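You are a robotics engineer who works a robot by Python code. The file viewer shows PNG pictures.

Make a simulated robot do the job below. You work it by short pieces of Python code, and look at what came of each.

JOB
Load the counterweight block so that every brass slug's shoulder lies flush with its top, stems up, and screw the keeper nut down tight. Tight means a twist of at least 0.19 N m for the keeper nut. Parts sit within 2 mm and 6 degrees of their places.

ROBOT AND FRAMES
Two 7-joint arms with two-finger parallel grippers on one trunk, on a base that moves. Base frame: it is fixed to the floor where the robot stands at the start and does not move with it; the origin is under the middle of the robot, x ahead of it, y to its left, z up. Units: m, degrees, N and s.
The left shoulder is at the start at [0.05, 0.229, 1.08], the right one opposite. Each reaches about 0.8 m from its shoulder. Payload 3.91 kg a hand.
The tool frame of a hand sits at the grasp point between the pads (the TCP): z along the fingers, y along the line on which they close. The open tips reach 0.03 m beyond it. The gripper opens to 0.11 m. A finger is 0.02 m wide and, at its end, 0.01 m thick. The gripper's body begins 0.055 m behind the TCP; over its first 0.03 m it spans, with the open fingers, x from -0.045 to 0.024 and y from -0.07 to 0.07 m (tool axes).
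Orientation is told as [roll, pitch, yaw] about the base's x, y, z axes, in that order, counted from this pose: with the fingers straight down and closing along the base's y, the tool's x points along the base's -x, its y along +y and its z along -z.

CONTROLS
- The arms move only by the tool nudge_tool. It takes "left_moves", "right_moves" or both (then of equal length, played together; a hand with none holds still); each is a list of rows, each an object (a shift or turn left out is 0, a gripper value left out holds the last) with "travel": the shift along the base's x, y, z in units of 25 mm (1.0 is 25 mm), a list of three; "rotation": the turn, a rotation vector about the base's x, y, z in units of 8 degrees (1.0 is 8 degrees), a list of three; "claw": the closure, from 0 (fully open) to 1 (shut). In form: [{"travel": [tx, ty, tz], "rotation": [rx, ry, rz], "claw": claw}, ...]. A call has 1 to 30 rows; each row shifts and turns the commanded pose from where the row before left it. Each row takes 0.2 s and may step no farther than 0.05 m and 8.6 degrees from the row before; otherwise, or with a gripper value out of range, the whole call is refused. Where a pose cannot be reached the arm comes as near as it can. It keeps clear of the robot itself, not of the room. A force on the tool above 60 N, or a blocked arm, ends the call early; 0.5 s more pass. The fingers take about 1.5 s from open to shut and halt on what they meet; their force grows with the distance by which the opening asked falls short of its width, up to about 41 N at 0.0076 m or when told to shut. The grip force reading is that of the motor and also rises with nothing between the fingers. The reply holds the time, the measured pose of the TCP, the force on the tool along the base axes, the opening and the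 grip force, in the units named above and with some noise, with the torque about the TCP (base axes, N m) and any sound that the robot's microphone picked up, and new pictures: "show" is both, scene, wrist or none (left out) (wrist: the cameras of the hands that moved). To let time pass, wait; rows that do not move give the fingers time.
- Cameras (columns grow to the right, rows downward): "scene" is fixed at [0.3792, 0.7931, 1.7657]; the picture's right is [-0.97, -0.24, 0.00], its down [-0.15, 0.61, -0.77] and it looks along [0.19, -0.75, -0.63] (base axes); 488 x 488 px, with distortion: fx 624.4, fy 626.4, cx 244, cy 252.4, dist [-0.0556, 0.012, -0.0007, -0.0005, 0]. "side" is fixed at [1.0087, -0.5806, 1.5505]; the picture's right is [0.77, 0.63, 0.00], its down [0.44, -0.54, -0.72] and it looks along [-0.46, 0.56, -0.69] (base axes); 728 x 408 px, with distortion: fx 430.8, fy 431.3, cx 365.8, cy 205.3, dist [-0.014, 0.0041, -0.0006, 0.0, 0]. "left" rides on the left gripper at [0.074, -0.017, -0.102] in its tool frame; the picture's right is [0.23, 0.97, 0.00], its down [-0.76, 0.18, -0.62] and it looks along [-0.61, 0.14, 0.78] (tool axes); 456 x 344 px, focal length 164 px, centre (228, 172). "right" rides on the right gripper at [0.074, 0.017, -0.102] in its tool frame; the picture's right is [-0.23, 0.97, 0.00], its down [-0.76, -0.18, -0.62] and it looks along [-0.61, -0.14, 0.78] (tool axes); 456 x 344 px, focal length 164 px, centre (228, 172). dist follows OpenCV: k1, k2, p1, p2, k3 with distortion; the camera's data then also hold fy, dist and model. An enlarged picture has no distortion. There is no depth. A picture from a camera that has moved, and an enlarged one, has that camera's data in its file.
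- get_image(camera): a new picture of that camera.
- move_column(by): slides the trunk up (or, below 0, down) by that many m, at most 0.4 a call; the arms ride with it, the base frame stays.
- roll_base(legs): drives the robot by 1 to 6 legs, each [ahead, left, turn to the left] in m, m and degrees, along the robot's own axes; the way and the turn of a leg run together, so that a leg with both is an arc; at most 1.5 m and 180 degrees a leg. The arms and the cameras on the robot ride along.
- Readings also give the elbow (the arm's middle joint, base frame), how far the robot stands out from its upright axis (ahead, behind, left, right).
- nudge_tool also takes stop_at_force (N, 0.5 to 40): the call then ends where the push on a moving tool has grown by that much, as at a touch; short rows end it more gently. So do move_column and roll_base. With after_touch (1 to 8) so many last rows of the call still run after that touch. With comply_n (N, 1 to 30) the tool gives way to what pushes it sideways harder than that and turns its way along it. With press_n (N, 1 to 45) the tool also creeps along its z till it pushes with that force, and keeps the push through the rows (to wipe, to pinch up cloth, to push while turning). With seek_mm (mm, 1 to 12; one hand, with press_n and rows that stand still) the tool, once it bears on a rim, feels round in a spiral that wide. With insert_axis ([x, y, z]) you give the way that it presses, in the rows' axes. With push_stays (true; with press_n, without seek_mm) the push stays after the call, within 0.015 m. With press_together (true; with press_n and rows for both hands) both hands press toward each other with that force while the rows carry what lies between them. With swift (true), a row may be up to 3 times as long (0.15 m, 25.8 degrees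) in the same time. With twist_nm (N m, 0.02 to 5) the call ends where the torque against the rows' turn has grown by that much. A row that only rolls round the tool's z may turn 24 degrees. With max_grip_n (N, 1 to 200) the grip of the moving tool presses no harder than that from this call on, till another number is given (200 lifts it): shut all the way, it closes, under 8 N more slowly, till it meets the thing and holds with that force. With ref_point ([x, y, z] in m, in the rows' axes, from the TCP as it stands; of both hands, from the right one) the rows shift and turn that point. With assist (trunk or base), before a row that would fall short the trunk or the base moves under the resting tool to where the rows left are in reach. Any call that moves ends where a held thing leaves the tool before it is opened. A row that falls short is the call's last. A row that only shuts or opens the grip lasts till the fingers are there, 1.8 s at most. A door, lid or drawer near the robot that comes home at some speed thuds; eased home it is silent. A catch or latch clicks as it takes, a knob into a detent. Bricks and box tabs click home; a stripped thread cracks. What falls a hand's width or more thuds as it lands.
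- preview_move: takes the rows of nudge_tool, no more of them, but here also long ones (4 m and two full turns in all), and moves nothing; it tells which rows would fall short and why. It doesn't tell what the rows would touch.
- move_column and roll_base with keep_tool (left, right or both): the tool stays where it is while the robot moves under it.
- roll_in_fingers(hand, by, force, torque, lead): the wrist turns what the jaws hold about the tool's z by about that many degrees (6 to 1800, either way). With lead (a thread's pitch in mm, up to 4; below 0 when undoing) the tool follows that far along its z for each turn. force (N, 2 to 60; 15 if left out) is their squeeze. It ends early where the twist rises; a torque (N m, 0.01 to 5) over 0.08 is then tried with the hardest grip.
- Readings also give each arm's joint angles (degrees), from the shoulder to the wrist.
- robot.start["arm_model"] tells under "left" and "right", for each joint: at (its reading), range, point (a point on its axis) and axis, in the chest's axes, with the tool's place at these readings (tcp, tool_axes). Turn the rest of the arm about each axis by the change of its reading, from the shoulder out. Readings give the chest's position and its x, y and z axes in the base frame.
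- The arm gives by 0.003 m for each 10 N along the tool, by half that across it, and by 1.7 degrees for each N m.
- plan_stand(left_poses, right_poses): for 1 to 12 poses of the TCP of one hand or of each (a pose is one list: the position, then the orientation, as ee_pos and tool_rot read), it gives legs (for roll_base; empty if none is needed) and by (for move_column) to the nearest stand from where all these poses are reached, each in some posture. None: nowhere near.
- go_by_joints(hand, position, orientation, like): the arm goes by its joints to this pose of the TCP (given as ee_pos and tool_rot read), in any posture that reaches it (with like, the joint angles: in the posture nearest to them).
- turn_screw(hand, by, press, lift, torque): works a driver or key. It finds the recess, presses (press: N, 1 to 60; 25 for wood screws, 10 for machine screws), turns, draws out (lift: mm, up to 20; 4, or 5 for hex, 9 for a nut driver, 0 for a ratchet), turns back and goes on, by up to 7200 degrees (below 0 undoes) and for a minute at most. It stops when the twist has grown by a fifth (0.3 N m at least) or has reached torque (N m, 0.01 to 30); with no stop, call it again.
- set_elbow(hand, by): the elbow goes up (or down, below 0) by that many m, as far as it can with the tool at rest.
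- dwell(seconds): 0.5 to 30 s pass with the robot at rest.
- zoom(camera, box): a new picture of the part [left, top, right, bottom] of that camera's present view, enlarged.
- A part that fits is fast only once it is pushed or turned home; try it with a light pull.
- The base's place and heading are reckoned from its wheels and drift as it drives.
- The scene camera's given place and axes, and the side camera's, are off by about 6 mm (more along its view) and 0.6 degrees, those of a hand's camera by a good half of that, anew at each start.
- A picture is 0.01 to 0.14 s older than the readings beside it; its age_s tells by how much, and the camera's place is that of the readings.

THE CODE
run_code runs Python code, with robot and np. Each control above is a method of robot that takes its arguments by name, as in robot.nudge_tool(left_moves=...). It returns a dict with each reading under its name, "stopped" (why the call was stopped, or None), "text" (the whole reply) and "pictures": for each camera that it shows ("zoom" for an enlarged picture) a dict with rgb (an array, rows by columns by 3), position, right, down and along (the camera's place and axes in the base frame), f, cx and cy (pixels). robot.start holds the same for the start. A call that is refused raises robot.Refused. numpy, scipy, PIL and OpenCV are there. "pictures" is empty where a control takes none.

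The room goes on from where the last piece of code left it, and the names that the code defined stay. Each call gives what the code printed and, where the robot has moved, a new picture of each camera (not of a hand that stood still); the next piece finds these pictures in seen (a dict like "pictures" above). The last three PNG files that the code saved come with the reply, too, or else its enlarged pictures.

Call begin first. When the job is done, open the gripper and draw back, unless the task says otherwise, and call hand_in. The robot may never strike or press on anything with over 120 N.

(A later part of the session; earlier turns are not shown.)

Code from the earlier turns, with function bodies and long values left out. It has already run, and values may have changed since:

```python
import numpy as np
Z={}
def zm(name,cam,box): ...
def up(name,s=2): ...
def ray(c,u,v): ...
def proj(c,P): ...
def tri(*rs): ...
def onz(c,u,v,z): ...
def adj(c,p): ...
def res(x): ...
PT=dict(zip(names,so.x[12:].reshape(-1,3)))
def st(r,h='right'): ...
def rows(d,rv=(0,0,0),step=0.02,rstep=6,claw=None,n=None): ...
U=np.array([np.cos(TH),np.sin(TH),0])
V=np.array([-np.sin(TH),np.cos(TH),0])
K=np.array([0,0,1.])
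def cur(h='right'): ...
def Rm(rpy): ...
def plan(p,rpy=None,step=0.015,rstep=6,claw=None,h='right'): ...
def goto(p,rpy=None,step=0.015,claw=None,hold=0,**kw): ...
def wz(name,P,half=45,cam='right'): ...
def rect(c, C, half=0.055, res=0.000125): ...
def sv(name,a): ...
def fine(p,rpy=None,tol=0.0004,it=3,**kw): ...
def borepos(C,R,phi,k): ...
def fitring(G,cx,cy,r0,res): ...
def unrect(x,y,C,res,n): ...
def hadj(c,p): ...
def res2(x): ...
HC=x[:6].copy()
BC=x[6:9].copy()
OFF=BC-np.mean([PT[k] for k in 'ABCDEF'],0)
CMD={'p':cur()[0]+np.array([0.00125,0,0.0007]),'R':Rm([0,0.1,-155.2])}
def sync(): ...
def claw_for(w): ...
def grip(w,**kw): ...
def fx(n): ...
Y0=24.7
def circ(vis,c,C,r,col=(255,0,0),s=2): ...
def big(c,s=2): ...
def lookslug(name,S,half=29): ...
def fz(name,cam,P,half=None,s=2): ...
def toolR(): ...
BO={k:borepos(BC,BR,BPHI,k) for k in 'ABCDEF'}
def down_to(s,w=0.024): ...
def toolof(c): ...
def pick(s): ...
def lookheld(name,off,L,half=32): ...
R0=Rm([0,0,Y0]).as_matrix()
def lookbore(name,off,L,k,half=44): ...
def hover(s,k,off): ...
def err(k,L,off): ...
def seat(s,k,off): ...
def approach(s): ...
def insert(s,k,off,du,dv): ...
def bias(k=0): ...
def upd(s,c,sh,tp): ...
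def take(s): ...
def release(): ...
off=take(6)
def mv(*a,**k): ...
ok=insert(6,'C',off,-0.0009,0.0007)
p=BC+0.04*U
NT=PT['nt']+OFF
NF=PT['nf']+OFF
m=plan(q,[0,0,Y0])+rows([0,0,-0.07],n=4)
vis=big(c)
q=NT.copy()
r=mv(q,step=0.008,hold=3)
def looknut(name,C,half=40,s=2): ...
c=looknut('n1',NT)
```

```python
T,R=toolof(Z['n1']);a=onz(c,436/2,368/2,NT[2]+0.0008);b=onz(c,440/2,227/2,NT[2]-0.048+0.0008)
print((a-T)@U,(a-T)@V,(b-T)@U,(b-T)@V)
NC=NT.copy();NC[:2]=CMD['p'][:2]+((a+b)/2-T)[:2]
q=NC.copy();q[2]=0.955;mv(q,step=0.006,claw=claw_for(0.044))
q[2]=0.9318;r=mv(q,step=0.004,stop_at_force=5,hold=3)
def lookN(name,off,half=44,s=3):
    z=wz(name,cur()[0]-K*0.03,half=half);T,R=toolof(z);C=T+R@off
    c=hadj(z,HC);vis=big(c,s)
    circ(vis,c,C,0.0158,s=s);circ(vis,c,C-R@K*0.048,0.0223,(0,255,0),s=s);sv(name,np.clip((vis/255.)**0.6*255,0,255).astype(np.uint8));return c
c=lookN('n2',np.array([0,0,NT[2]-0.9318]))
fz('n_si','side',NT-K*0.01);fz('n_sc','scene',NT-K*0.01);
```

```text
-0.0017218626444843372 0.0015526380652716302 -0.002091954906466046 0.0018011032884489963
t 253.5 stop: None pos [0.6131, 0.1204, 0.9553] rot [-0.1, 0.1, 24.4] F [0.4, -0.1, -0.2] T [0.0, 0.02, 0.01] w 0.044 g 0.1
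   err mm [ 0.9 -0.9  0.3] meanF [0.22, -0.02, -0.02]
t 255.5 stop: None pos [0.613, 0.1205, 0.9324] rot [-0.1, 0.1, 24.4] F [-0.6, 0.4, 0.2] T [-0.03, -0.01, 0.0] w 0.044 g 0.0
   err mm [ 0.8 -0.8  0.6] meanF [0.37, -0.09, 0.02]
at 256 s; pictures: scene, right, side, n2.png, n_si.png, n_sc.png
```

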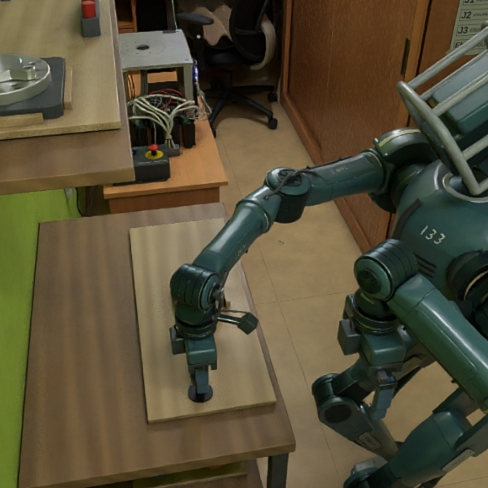

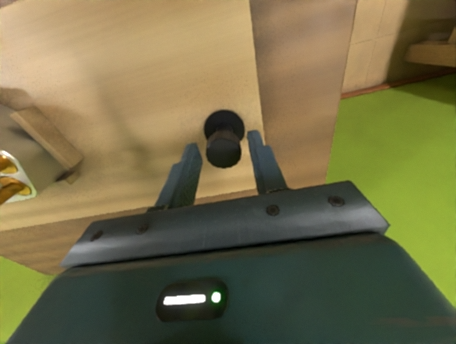

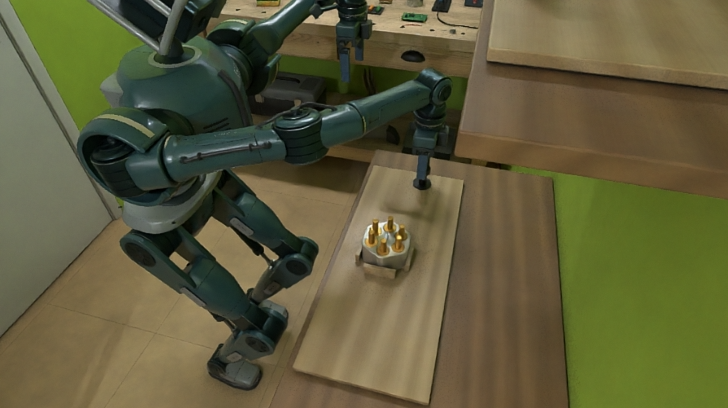

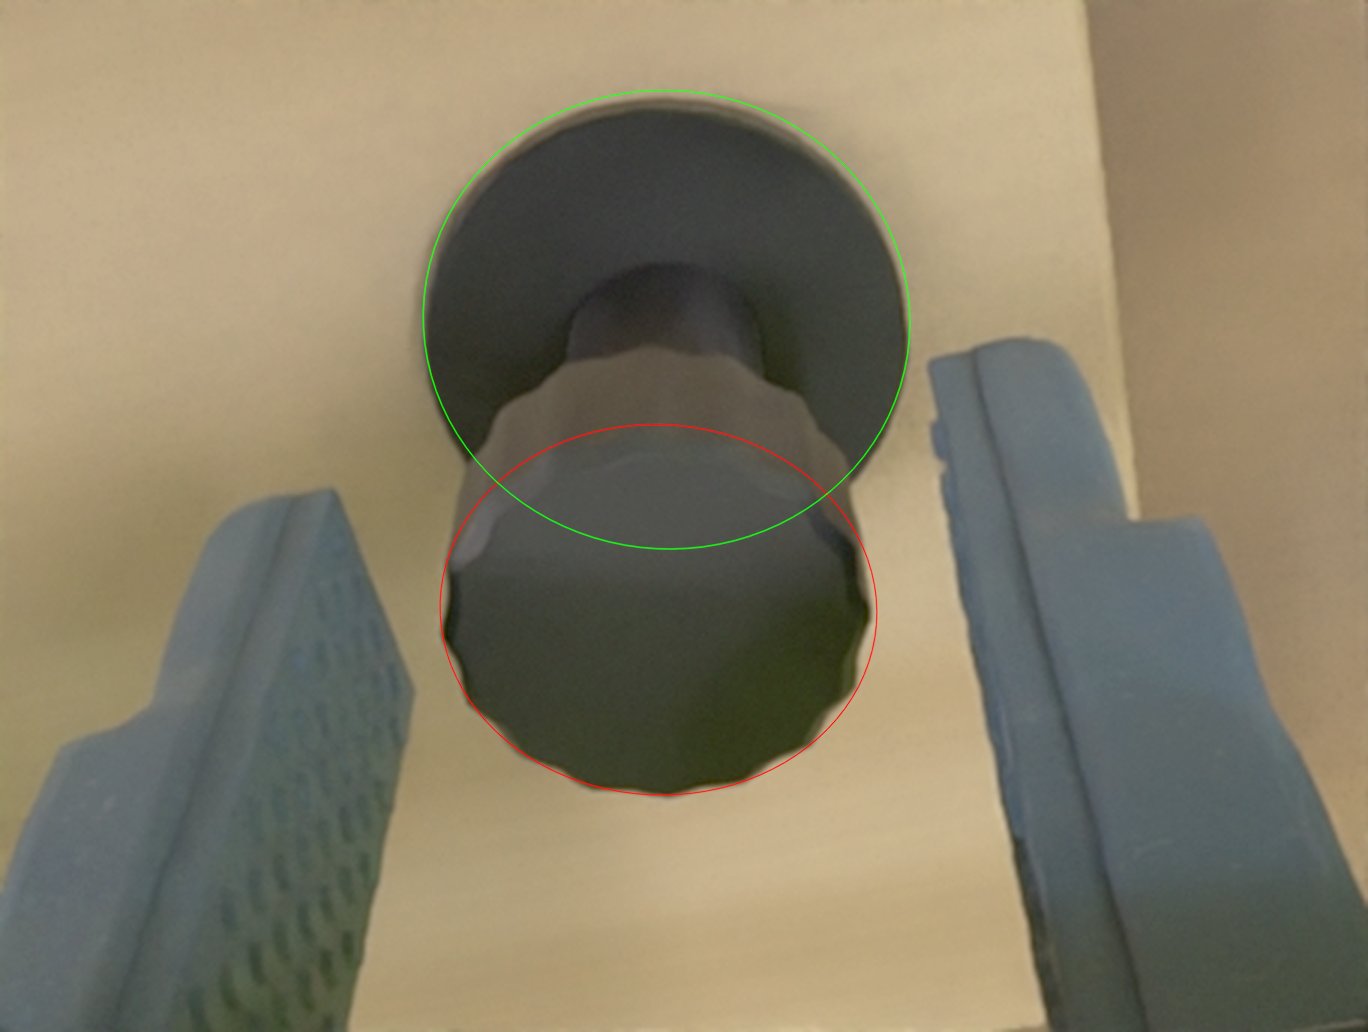

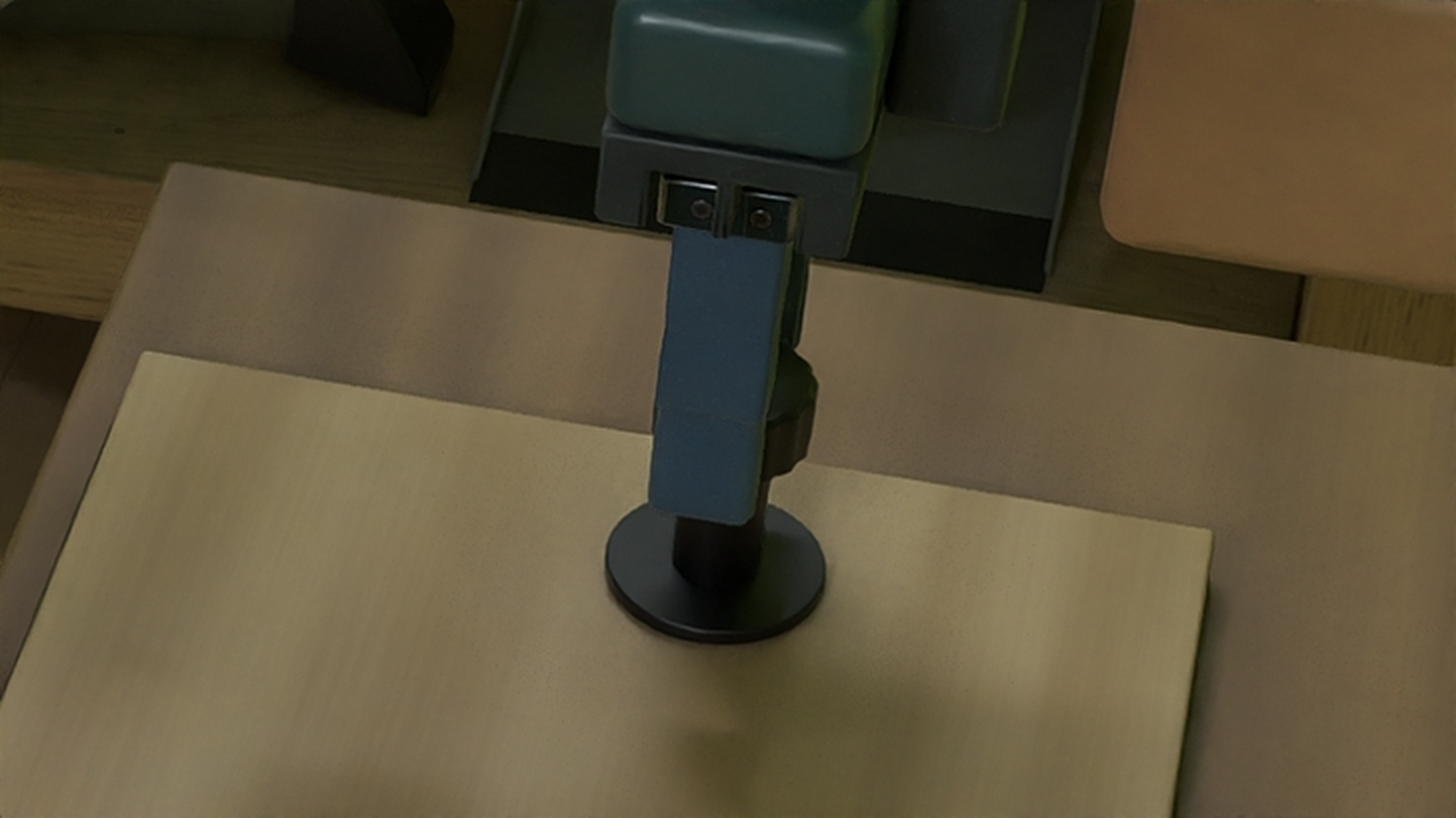

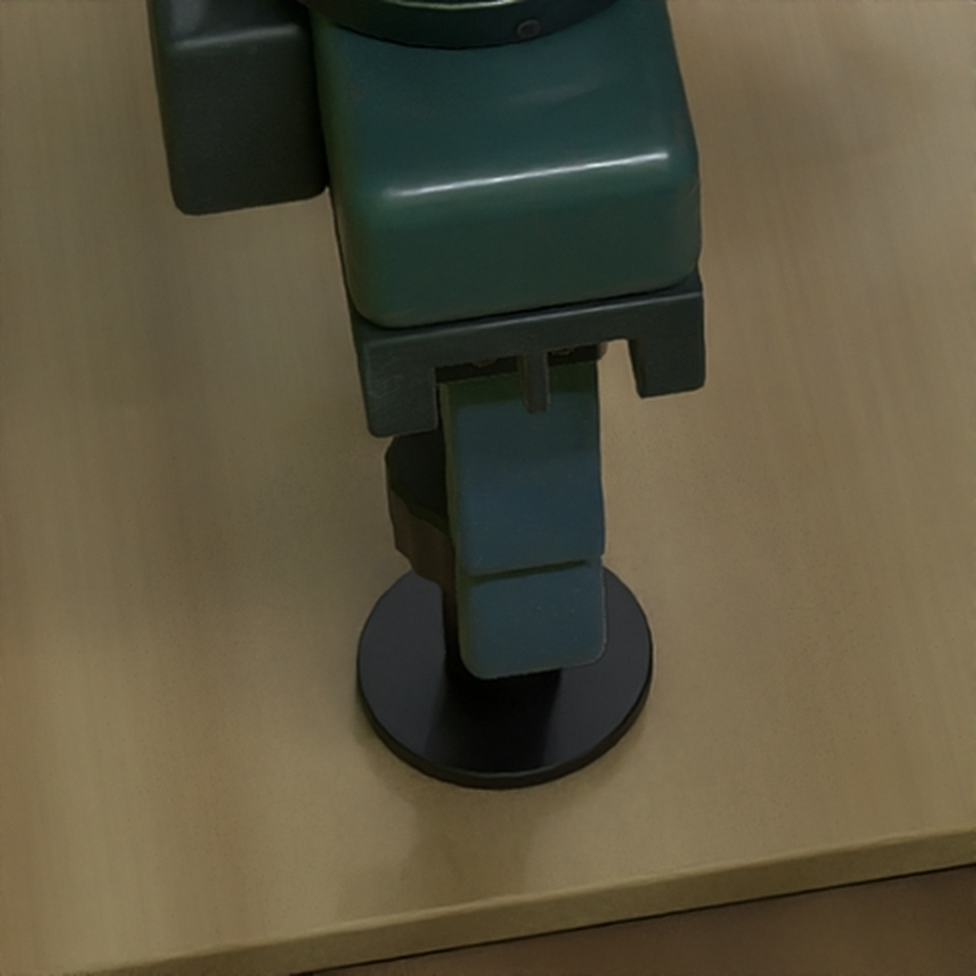

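```python
for n,fl,tip,sv_ in (('n_sc',(505,657),(535,672),0.031),('n_si',(716,564),(700,519),-0.031)):
    c=fx(n);F_=onz(c,fl[0]/2,fl[1]/2,NF[2])
    o,d=ray(c,tip[0]/2,tip[1]/2);t=((F_-o)@V+sv_)/(d@V);P=o+t*d
    print(n,F_.round(4),'finger - nut u',round((P-F_)@U*1000,2),'tip z over board',round((P[2]-0.8673)*1000,1))
```

```text
n_sc [0.6147 0.1204 0.8697] finger - nut u -1.23 tip z over board 37.3
n_si [0.6148 0.1205 0.8697] finger - nut u -1.49 tip z over board 39.3
at 256 s; pictures: none, as the robot has not moved
```

```python
mv(CMD['p']+0.0012*U-0.0015*K,hold=3)
grip(0.037)
grip(0,max_grip_n=30)
zc=(CMD['p'][2]+cur()[0][2])/2
HN=zc-0.8673;print('TCP over nut bottom',HN)
mv(CMD['p']+K*0.015,step=0.005,hold=0)
p=CMD['p'].copy();p[2]=0.975;mv(p,step=0.01,hold=0)
p=p-0.07*V;p[2]=1.03
mv(p,step=0.012)
c=lookN('n3',np.array([0,0,0.0504-HN]))
```

```text
t 256.4 stop: None pos [0.6129, 0.1207, 0.9317] rot [-0.1, 0.1, 24.4] F [0.4, 0.1, -0.6] T [-0.02, -0.01, -0.03] w 0.044 g 0.1
   err mm [-0.3 -1.1  1.4] meanF [0.12, 0.24, -0.1]
t 257.4 stop: None pos [0.613, 0.1207, 0.9317] rot [-0.1, 0.1, 24.4] F [-1.0, 0.0, 0.8] T [0.0, 0.01, 0.03] w 0.0367 g 0.1
t 258.6 stop: None pos [0.6129, 0.1208, 0.9317] rot [-0.1, 0.1, 24.4] F [-1.1, 0.1, 0.3] T [-0.02, 0.03, 0.0] w 0.031 g 24.2
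TCP over nut bottom 0.06370000000000009
t 259.8 stop: None pos [0.6131, 0.1203, 0.9446] rot [-0.1, 0.1, 24.4] F [-0.4, -0.6, -0.8] T [-0.01, 0.0, -0.01] w 0.031 g 24.5
   err mm [-0.1 -1.5 -0.7] meanF None
t 260.8 stop: None pos [0.6152, 0.1204, 0.9744] rot [0.0, 0.1, 24.5] F [-0.3, -0.7, -1.9] T [0.01, -0.01, -0.02] w 0.031 g 23.7
   err mm [ 2.  -1.4 -0.6] meanF None
t 262.9 stop: None pos [0.6437, 0.059, 1.0294] rot [-0.1, 0.2, 24.4] F [0.5, 0.8, -1.8] T [-0.02, 0.0, 0.02] w 0.031 g 24.2
   err mm [ 1.2  0.8 -0.6] meanF [0.02, -0.25, -0.95]
at 263 s; pictures: scene, right, side, n3.png
```

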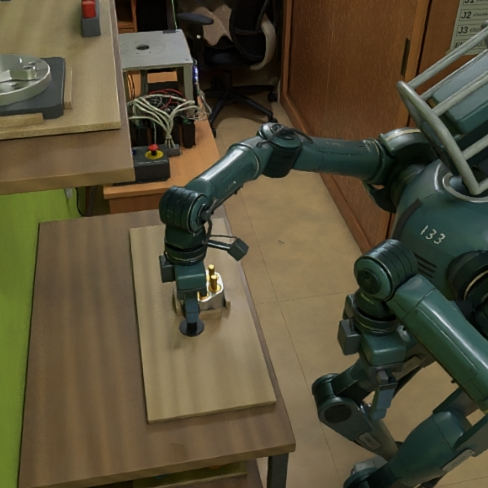

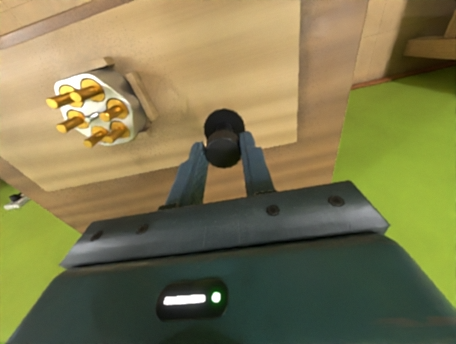

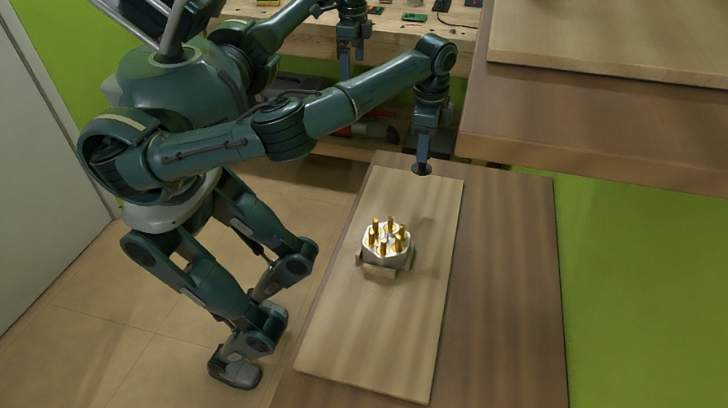

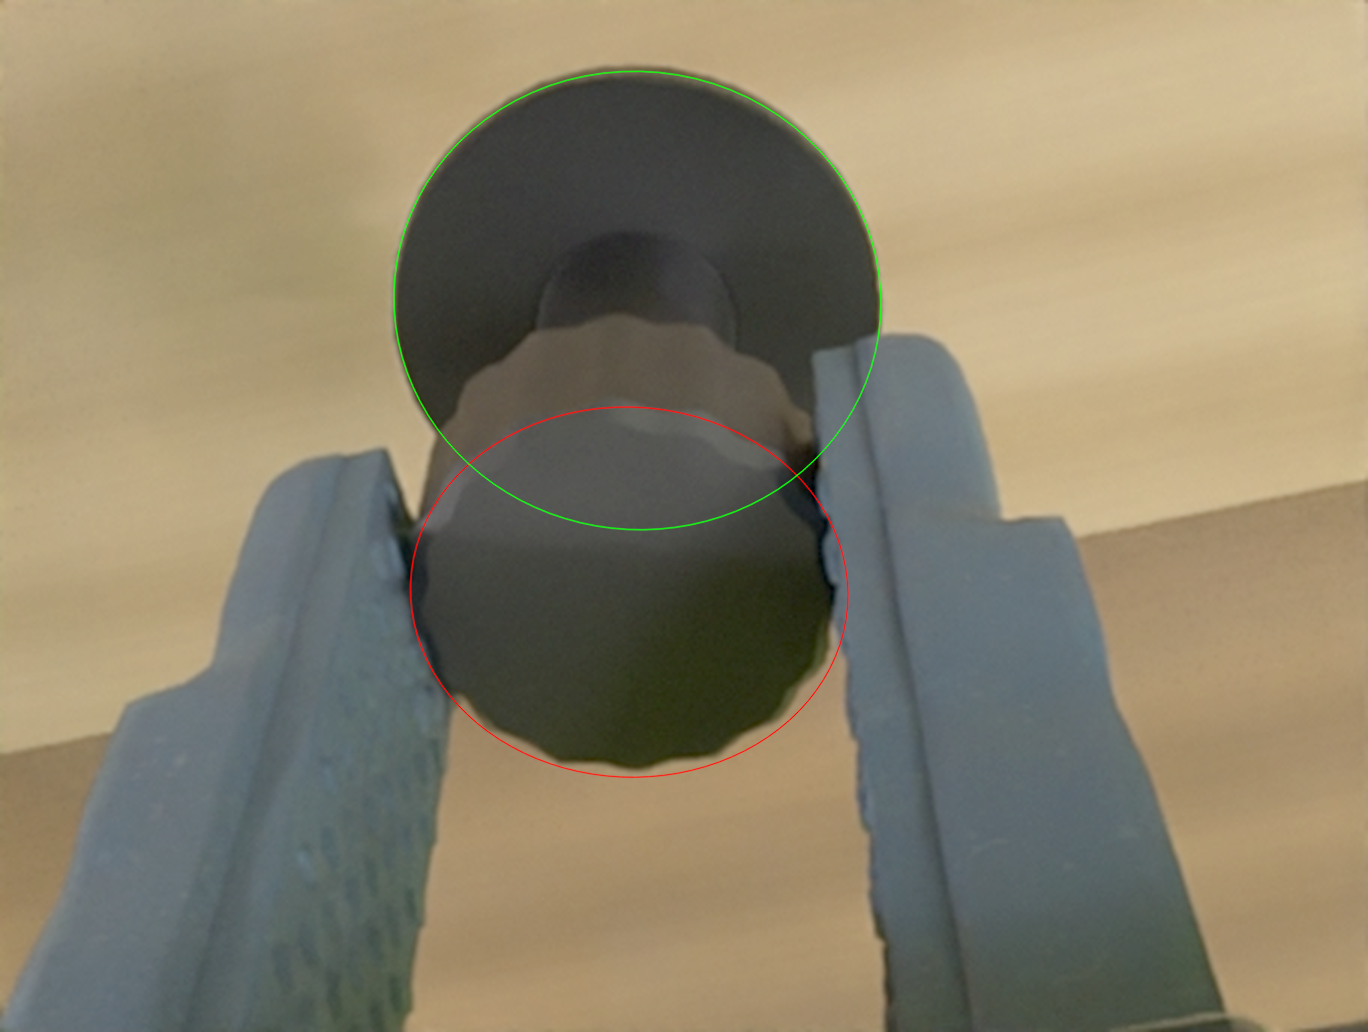

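```python
CMD['R']=Rm([-0.08,0.15,24.5])
p=BC+np.array([-0.0008,0.0006,0]);p[2]=1.03
mv(p,Y0,step=0.012,hold=1)
p[2]=0.946+HN
mv(p,step=0.004,stop_at_force=4,hold=3)
def lookS(name,half=44,s=3):
    z=wz(name,BC+K*0.025,half=half);T,R=toolof(z);Bt=T-R@K*HN
    c=hadj(z,HC);vis=big(c,s)
    circ(vis,c,Bt+R@K*0.0024,0.0223,(0,255,0),s=s)
    for kk in BO:
        circ(vis,c,BO[kk],0.0141,(0,255,255),s=s)
    sv(name,vis);e=Bt-BC;print('picture: nut bottom - block (u,v,z)',round(e@U*1000,1),round(e@V*1000,1),round(e[2]*1000,1));return c
c=lookS('s1')
fz('a_sc','scene',BC+K*0.025);fz('a_si','side',BC+K*0.025);
```

```text
t 266.4 stop: None pos [0.6808, -0.1104, 1.0306] rot [-0.1, 0.2, 24.4] F [-0.4, 0.7, -0.6] T [0.02, 0.05, 0.01] w 0.031 g 24.4
   err mm [ 1.3 -0.6  0.6] meanF None
t 268.3 stop: None pos [0.6814, -0.1106, 1.0089] rot [-0.1, 0.2, 24.4] F [0.3, -1.0, -0.8] T [-0.01, -0.01, 0.01] w 0.031 g 24.3
   err mm [ 1.9 -0.8 -0.8] meanF [0.28, 0.39, -1.08]
picture: nut bottom - block (u,v,z) 1.6 0.3 35.5
at 268 s; pictures: scene, right, side, s1.png, a_sc.png, a_si.png
```

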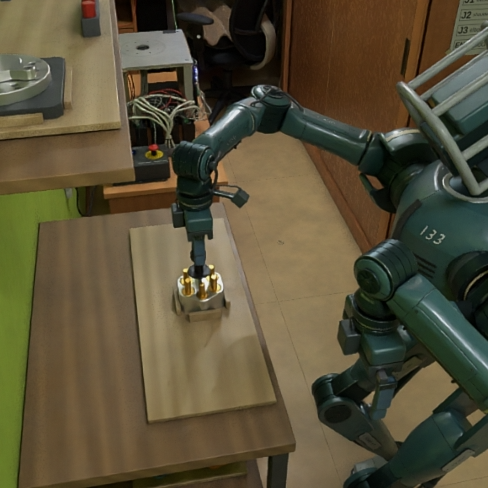

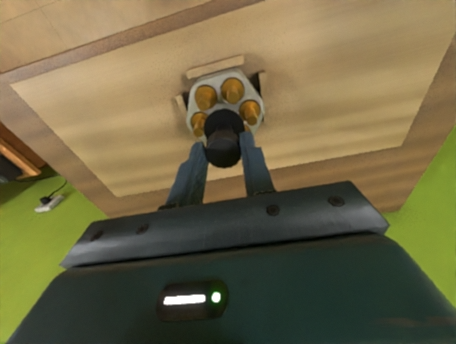

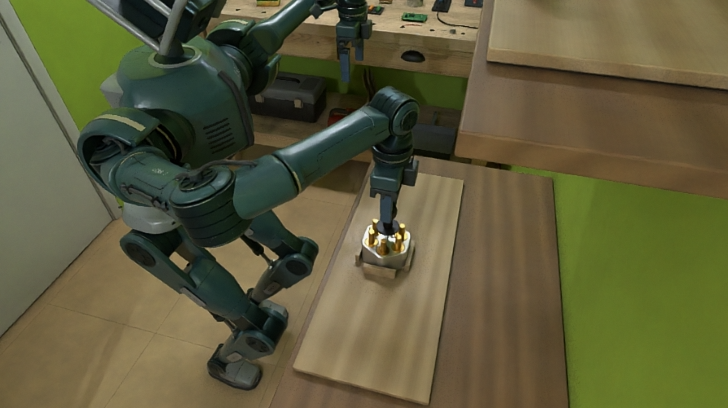

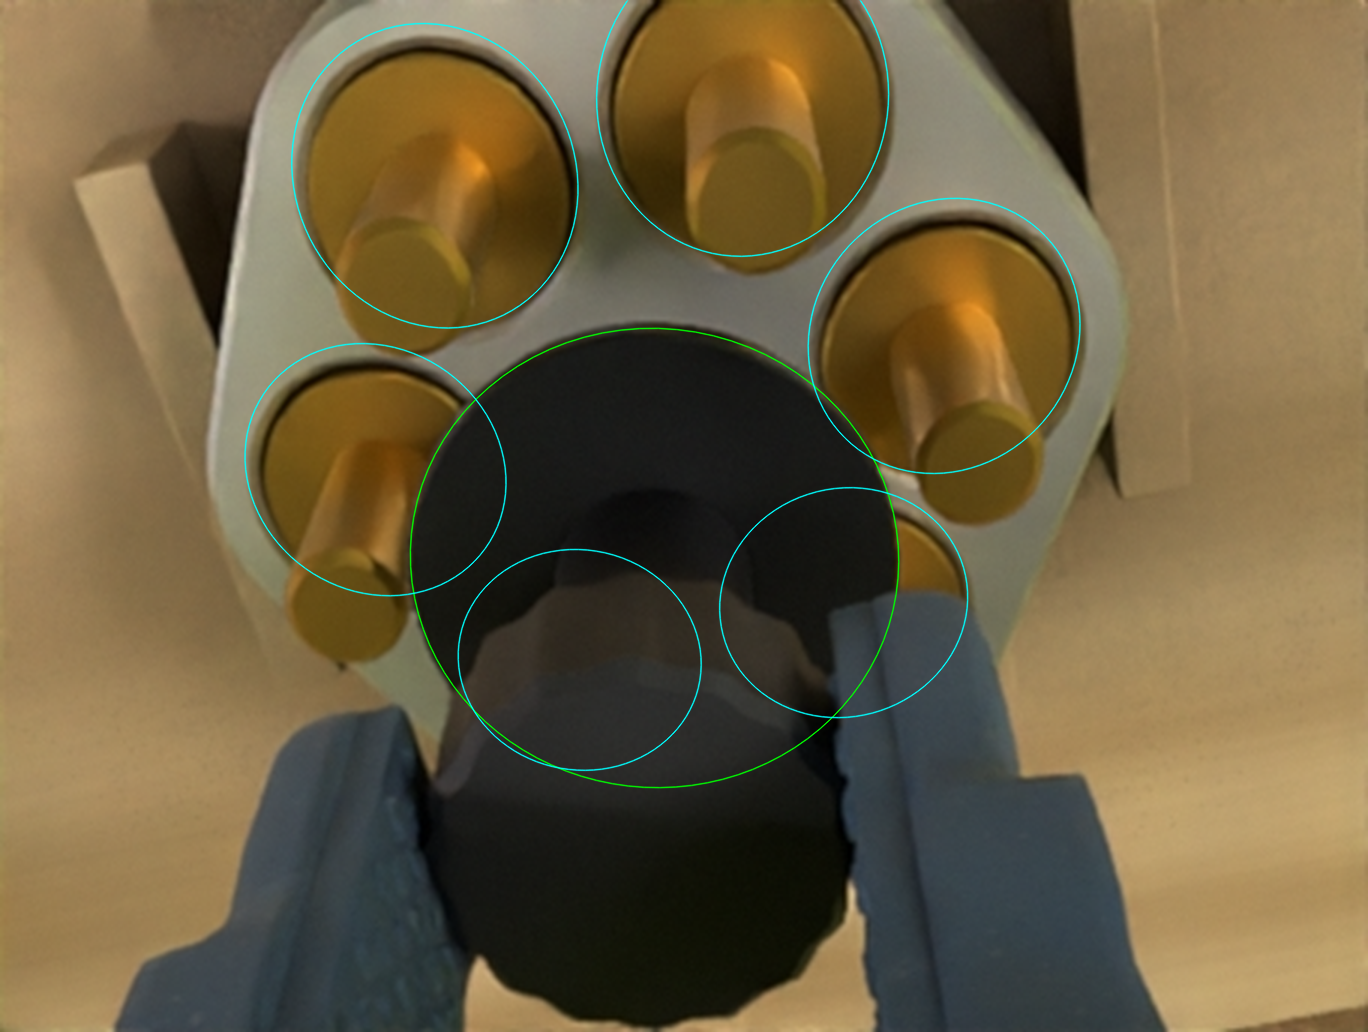

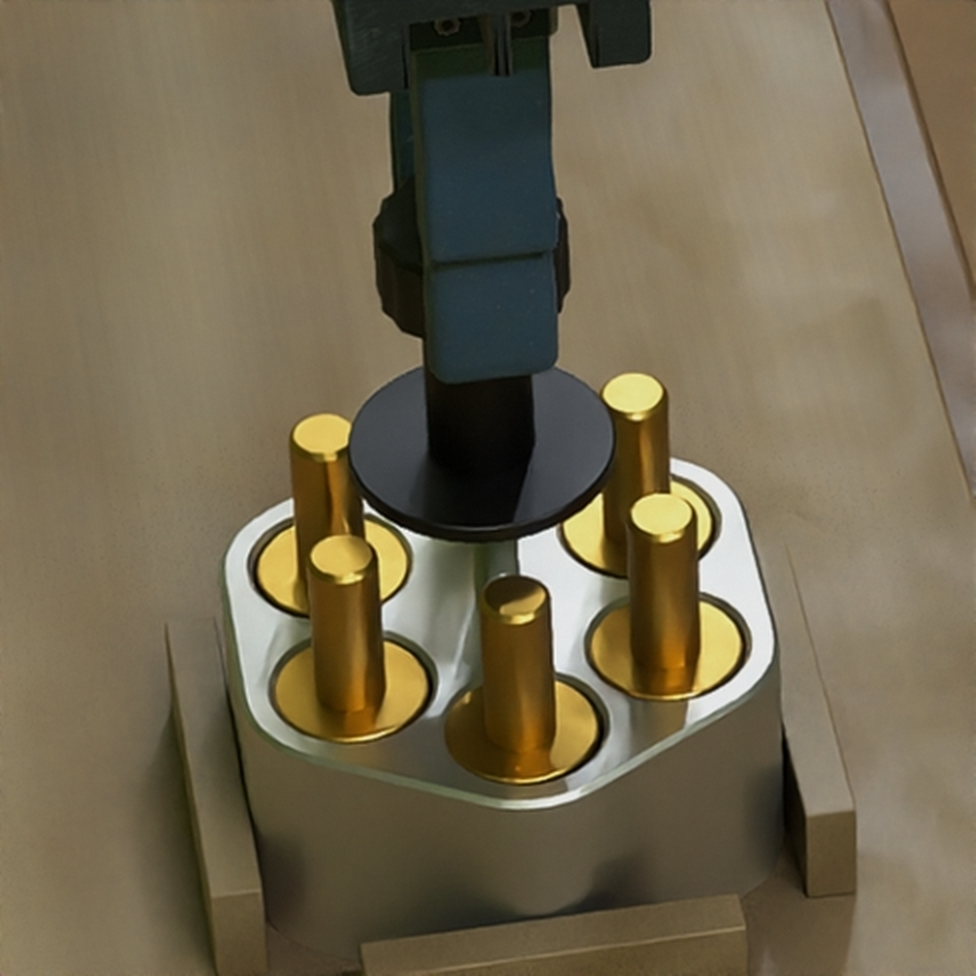

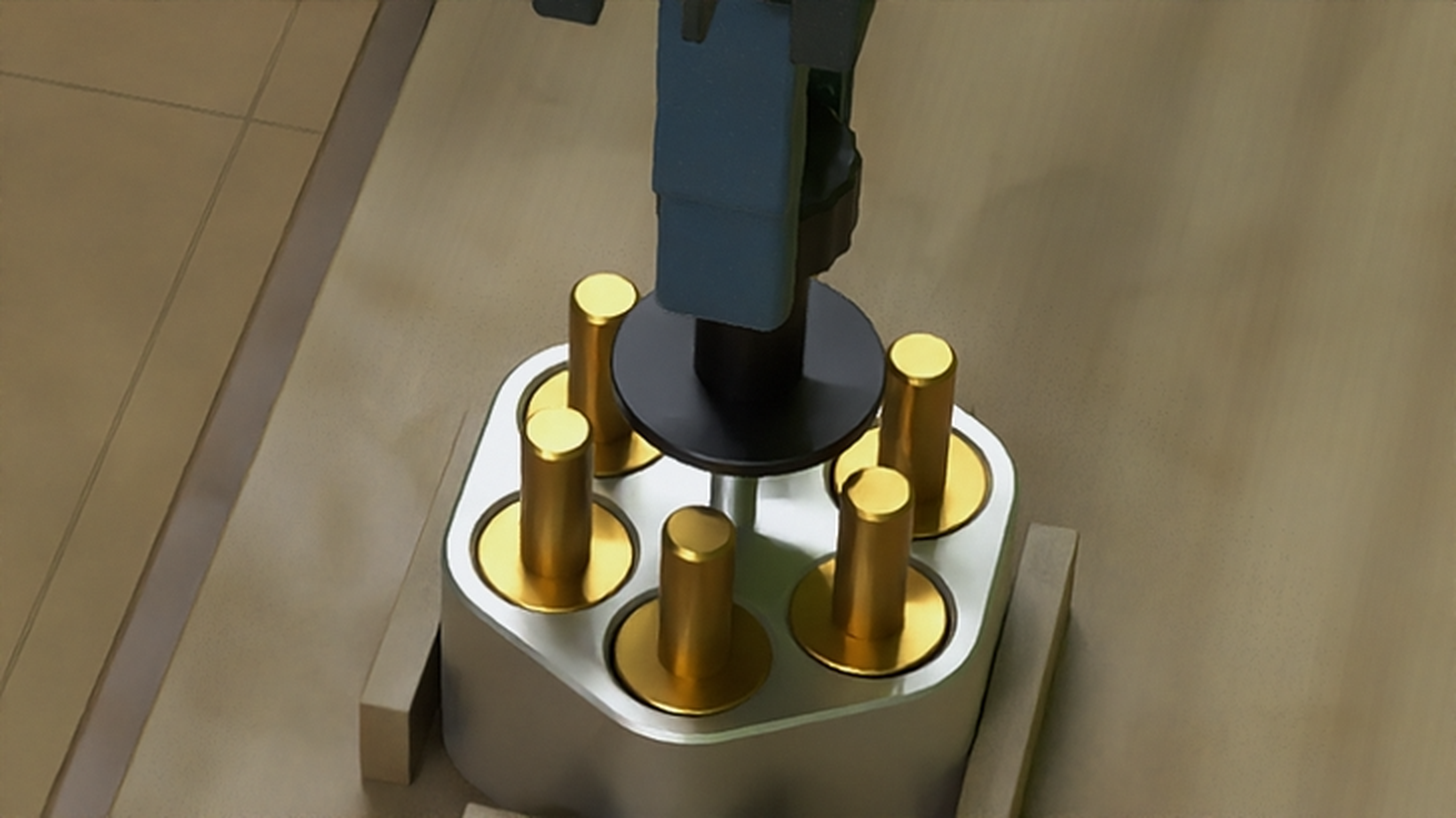

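```python
a,b=fx('a_sc'),fx('a_si')
def t2(p,q): return tri(ray(a,p[0]/2,p[1]/2),ray(b,q[0]/2,q[1]/2))
tops=[t2(*x)[0] for x in (((342,554),(921,356)),((323,434),(877,491)),((634,393),(557,430)),((662,515),(605,296)))]
print(np.round(tops,4));M=np.mean(tops,0)
Fp,e=t2((482,444),(748,365));d=Fp-M
print(M,Fp,e,d@U*1000,d@V*1000,d[2]*1000)
```

```text
[[ 0.6988 -0.0847  0.9416]
 [ 0.711  -0.1132  0.9414]
 [ 0.6631 -0.1356  0.9414]
 [ 0.6502 -0.1068  0.9413]]
[ 0.68077314 -0.11008246  0.94141339] [ 0.68183877 -0.10957221  0.94811632] [9.757174663352165e-06, 9.757174663332834e-06] 1.181349775378079 0.01827504597083709 6.7029375090364995
at 268 s; pictures: none, as the robot has not moved
```

```python
p=CMD['p']-0.0009*U;p[2]=0.9345+HN
r=mv(p,step=0.0015,stop_at_force=4,hold=3)
if not r['stopped']:
    p[2]-=0.014
    r=mv(p,step=0.0006,stop_at_force=4,hold=2)
r=st(robot.dwell(seconds=1));print(r['right_mean force'],'nut bottom over top',(cur()[0][2]-HN-BC[2])*1000,(CMD['p'][2]-HN-BC[2])*1000)
print(r['text'])
fz('a_sc','scene',BC+K*0.025);fz('a_si','side',BC+K*0.025);
```

```text
t 270.7 stop: None pos [0.6806, -0.1094, 0.9975] rot [-0.1, 0.2, 24.4] F [0.2, 0.5, -1.8] T [0.0, -0.02, 0.0] w 0.031 g 24.2
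   err mm [ 1.9  0.8 -0.7] meanF [0.38, -0.29, -0.93]
t 276.1 stop: None pos [0.6801, -0.1093, 0.9847] rot [0.1, 0.0, 25.0] F [0.0, -2.1, -1.7] T [-0.17, 0.04, 0.03] w 0.031 g 24.3
   err mm [1.4 0.9 0.5] meanF [-1.11, -2.16, -1.06]
t 277.1 stop: None pos [0.6801, -0.1093, 0.9847] rot [0.1, 0.0, 25.0] F [-0.5, -3.3, -1.7] T [-0.15, -0.01, -0.01] w 0.031 g 24.1
[-0.26, -2.59, -0.93] nut bottom over top 8.727014537636467 8.227014537636524
clock: 277.1
left_ee_pos: [0.3413, 0.1848, 1.0765]
left_tool_rot: [0.0, 0.0, 24.7]
left_wrist_force: [-0.7, -0.1, 0.5]
left_mean force: [-0.21, -0.22, -0.06]
left_ft_torque: [0.02, 0.03, 0.01]
left_grip_width: 0.11
left_grasp_force: 0.1
left_joint angles: [125.0, 68.5, -89.4, 122.2, -60.1, 110.3, -120.7]
left_elbow: [0.1038, 0.3294, 1.1554]
right_ee_pos: [0.6801, -0.1093, 0.9847]
right_tool_rot: [0.1, 0.0, 25.0]
right_wrist_force: [-0.5, -3.3, -1.7]
right_mean force: [-0.26, -2.59, -0.93]
right_ft_torque: [-0.15, -0.01, -0.01]
right_grip_width: 0.031
right_grasp_force: 24.1
right_joint angles: [106.7, 29.9, -96.6, 86.3, -75.6, 92.8, -124.4]
right_elbow: [0.6116, -0.4062, 1.1555]
trunk travel left (down, up): [-0.297, 0.206]
robot x, y, heading: [0.1705, -0.2052, 24.7]
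stands out: [0.549, 0.295, 0.572, 0.431]
chest position: [0.1716, -0.2022, 1.0766]
chest axes: [[0.9089, 0.4169, 0.0], [-0.4169, 0.9089, 0.0003], [0.0001, -0.0002, 1.0]]
at 277 s; pictures: scene, right, side, a_sc.png, a_si.png
```

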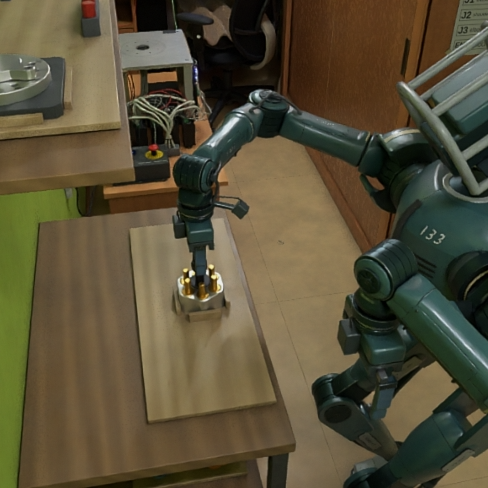

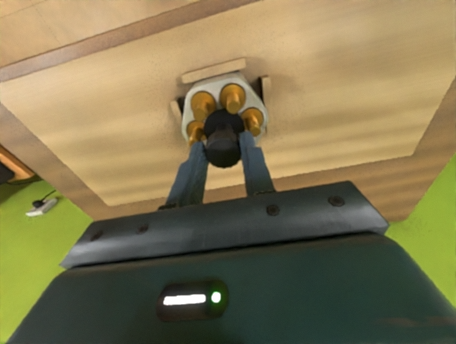

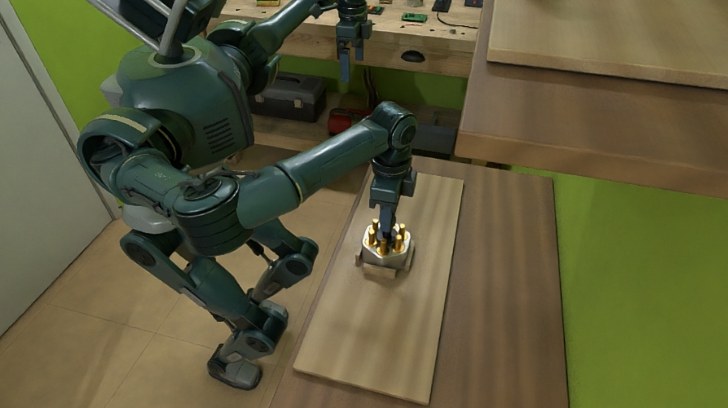

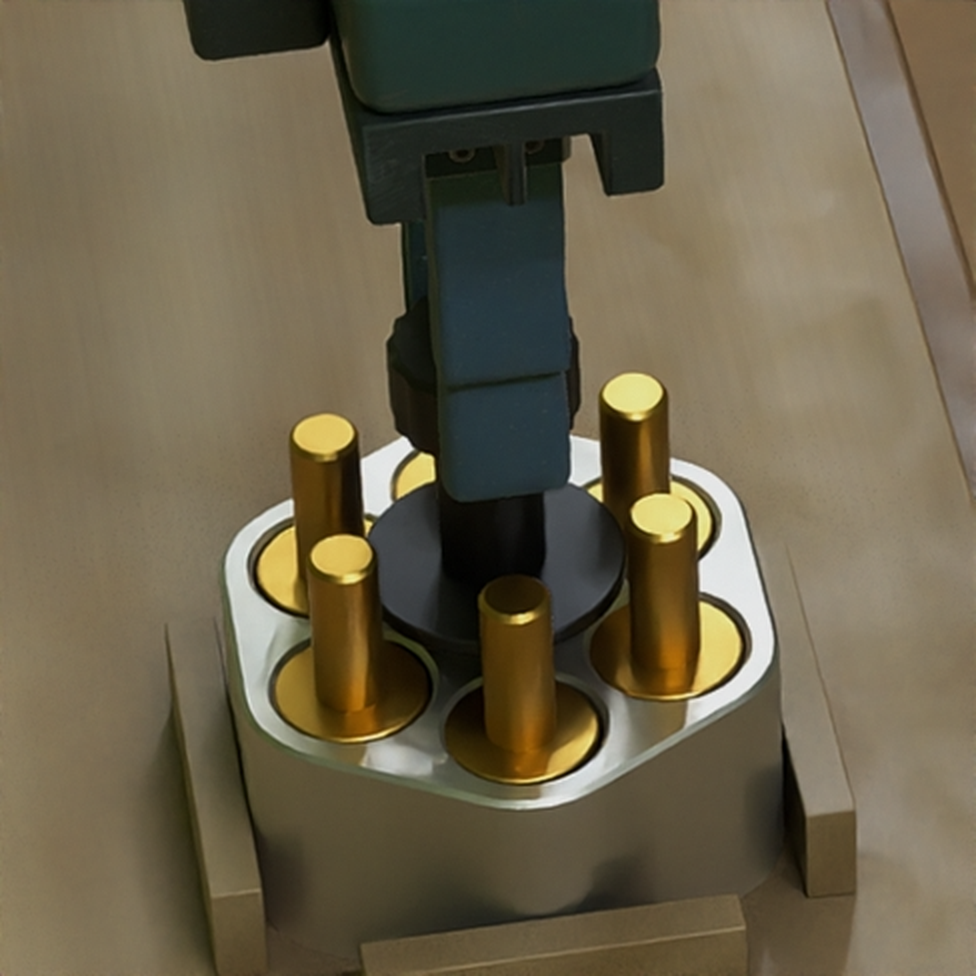

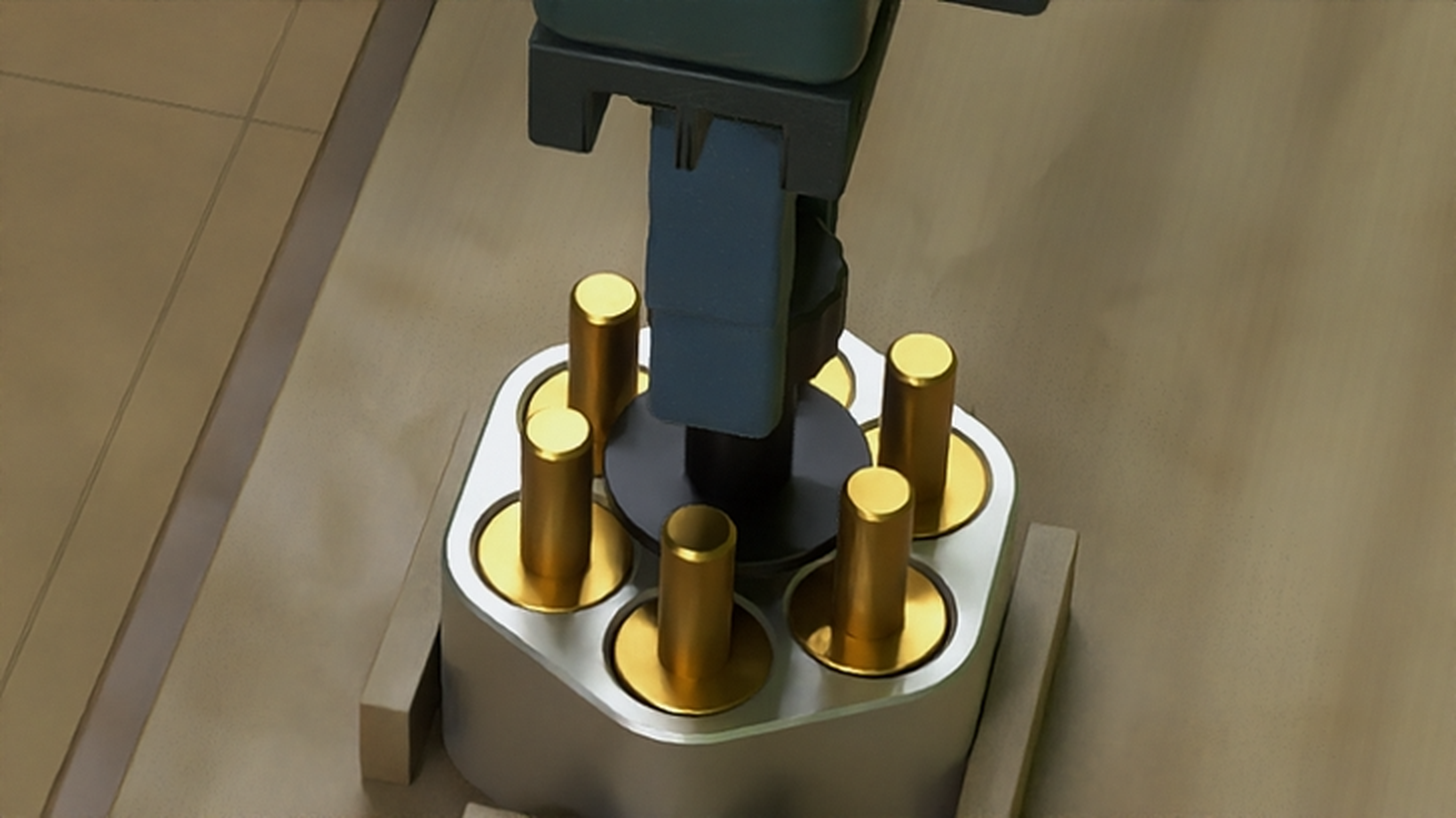

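```python
p=CMD['p']+np.array([-0.0001,-0.0005,0]);p[2]-=0.010
r=mv(p,step=0.0005,stop_at_force=4,hold=2)
r=st(robot.dwell(seconds=1));print(r['right_mean force'],'nut bottom over top',(cur()[0][2]-HN-BC[2])*1000,(CMD['p'][2]-HN-BC[2])*1000)
fz('a_sc','scene',BC+K*0.025);fz('a_si','side',BC+K*0.025);
```

```text
t 279.6 stop: stopped in row 10 (right hand): the force on the tool changed by as much as was asked; the commanded pose now lies on the row's line, as far along as the tool got pos [0.6797, -0.1104, 0.9814] rot [0.2, 0.1, 25.0] F [-0.3, -1.3, 0.2] T [0.0, 0.01, 0.0] w 0.031 g 24.1
   err mm [ 1.  -0.1 -0. ] meanF None
t 280.6 stop: None pos [0.6797, -0.1103, 0.9814] rot [0.1, 0.1, 25.0] F [-2.6, -3.2, 1.0] T [0.01, -0.01, 0.0] w 0.031 g 24.1
[-1.18, -2.89, 0.25] nut bottom over top 5.427014537636499 5.43270739249857
at 281 s; pictures: scene, side, a_sc.png, a_si.png
```

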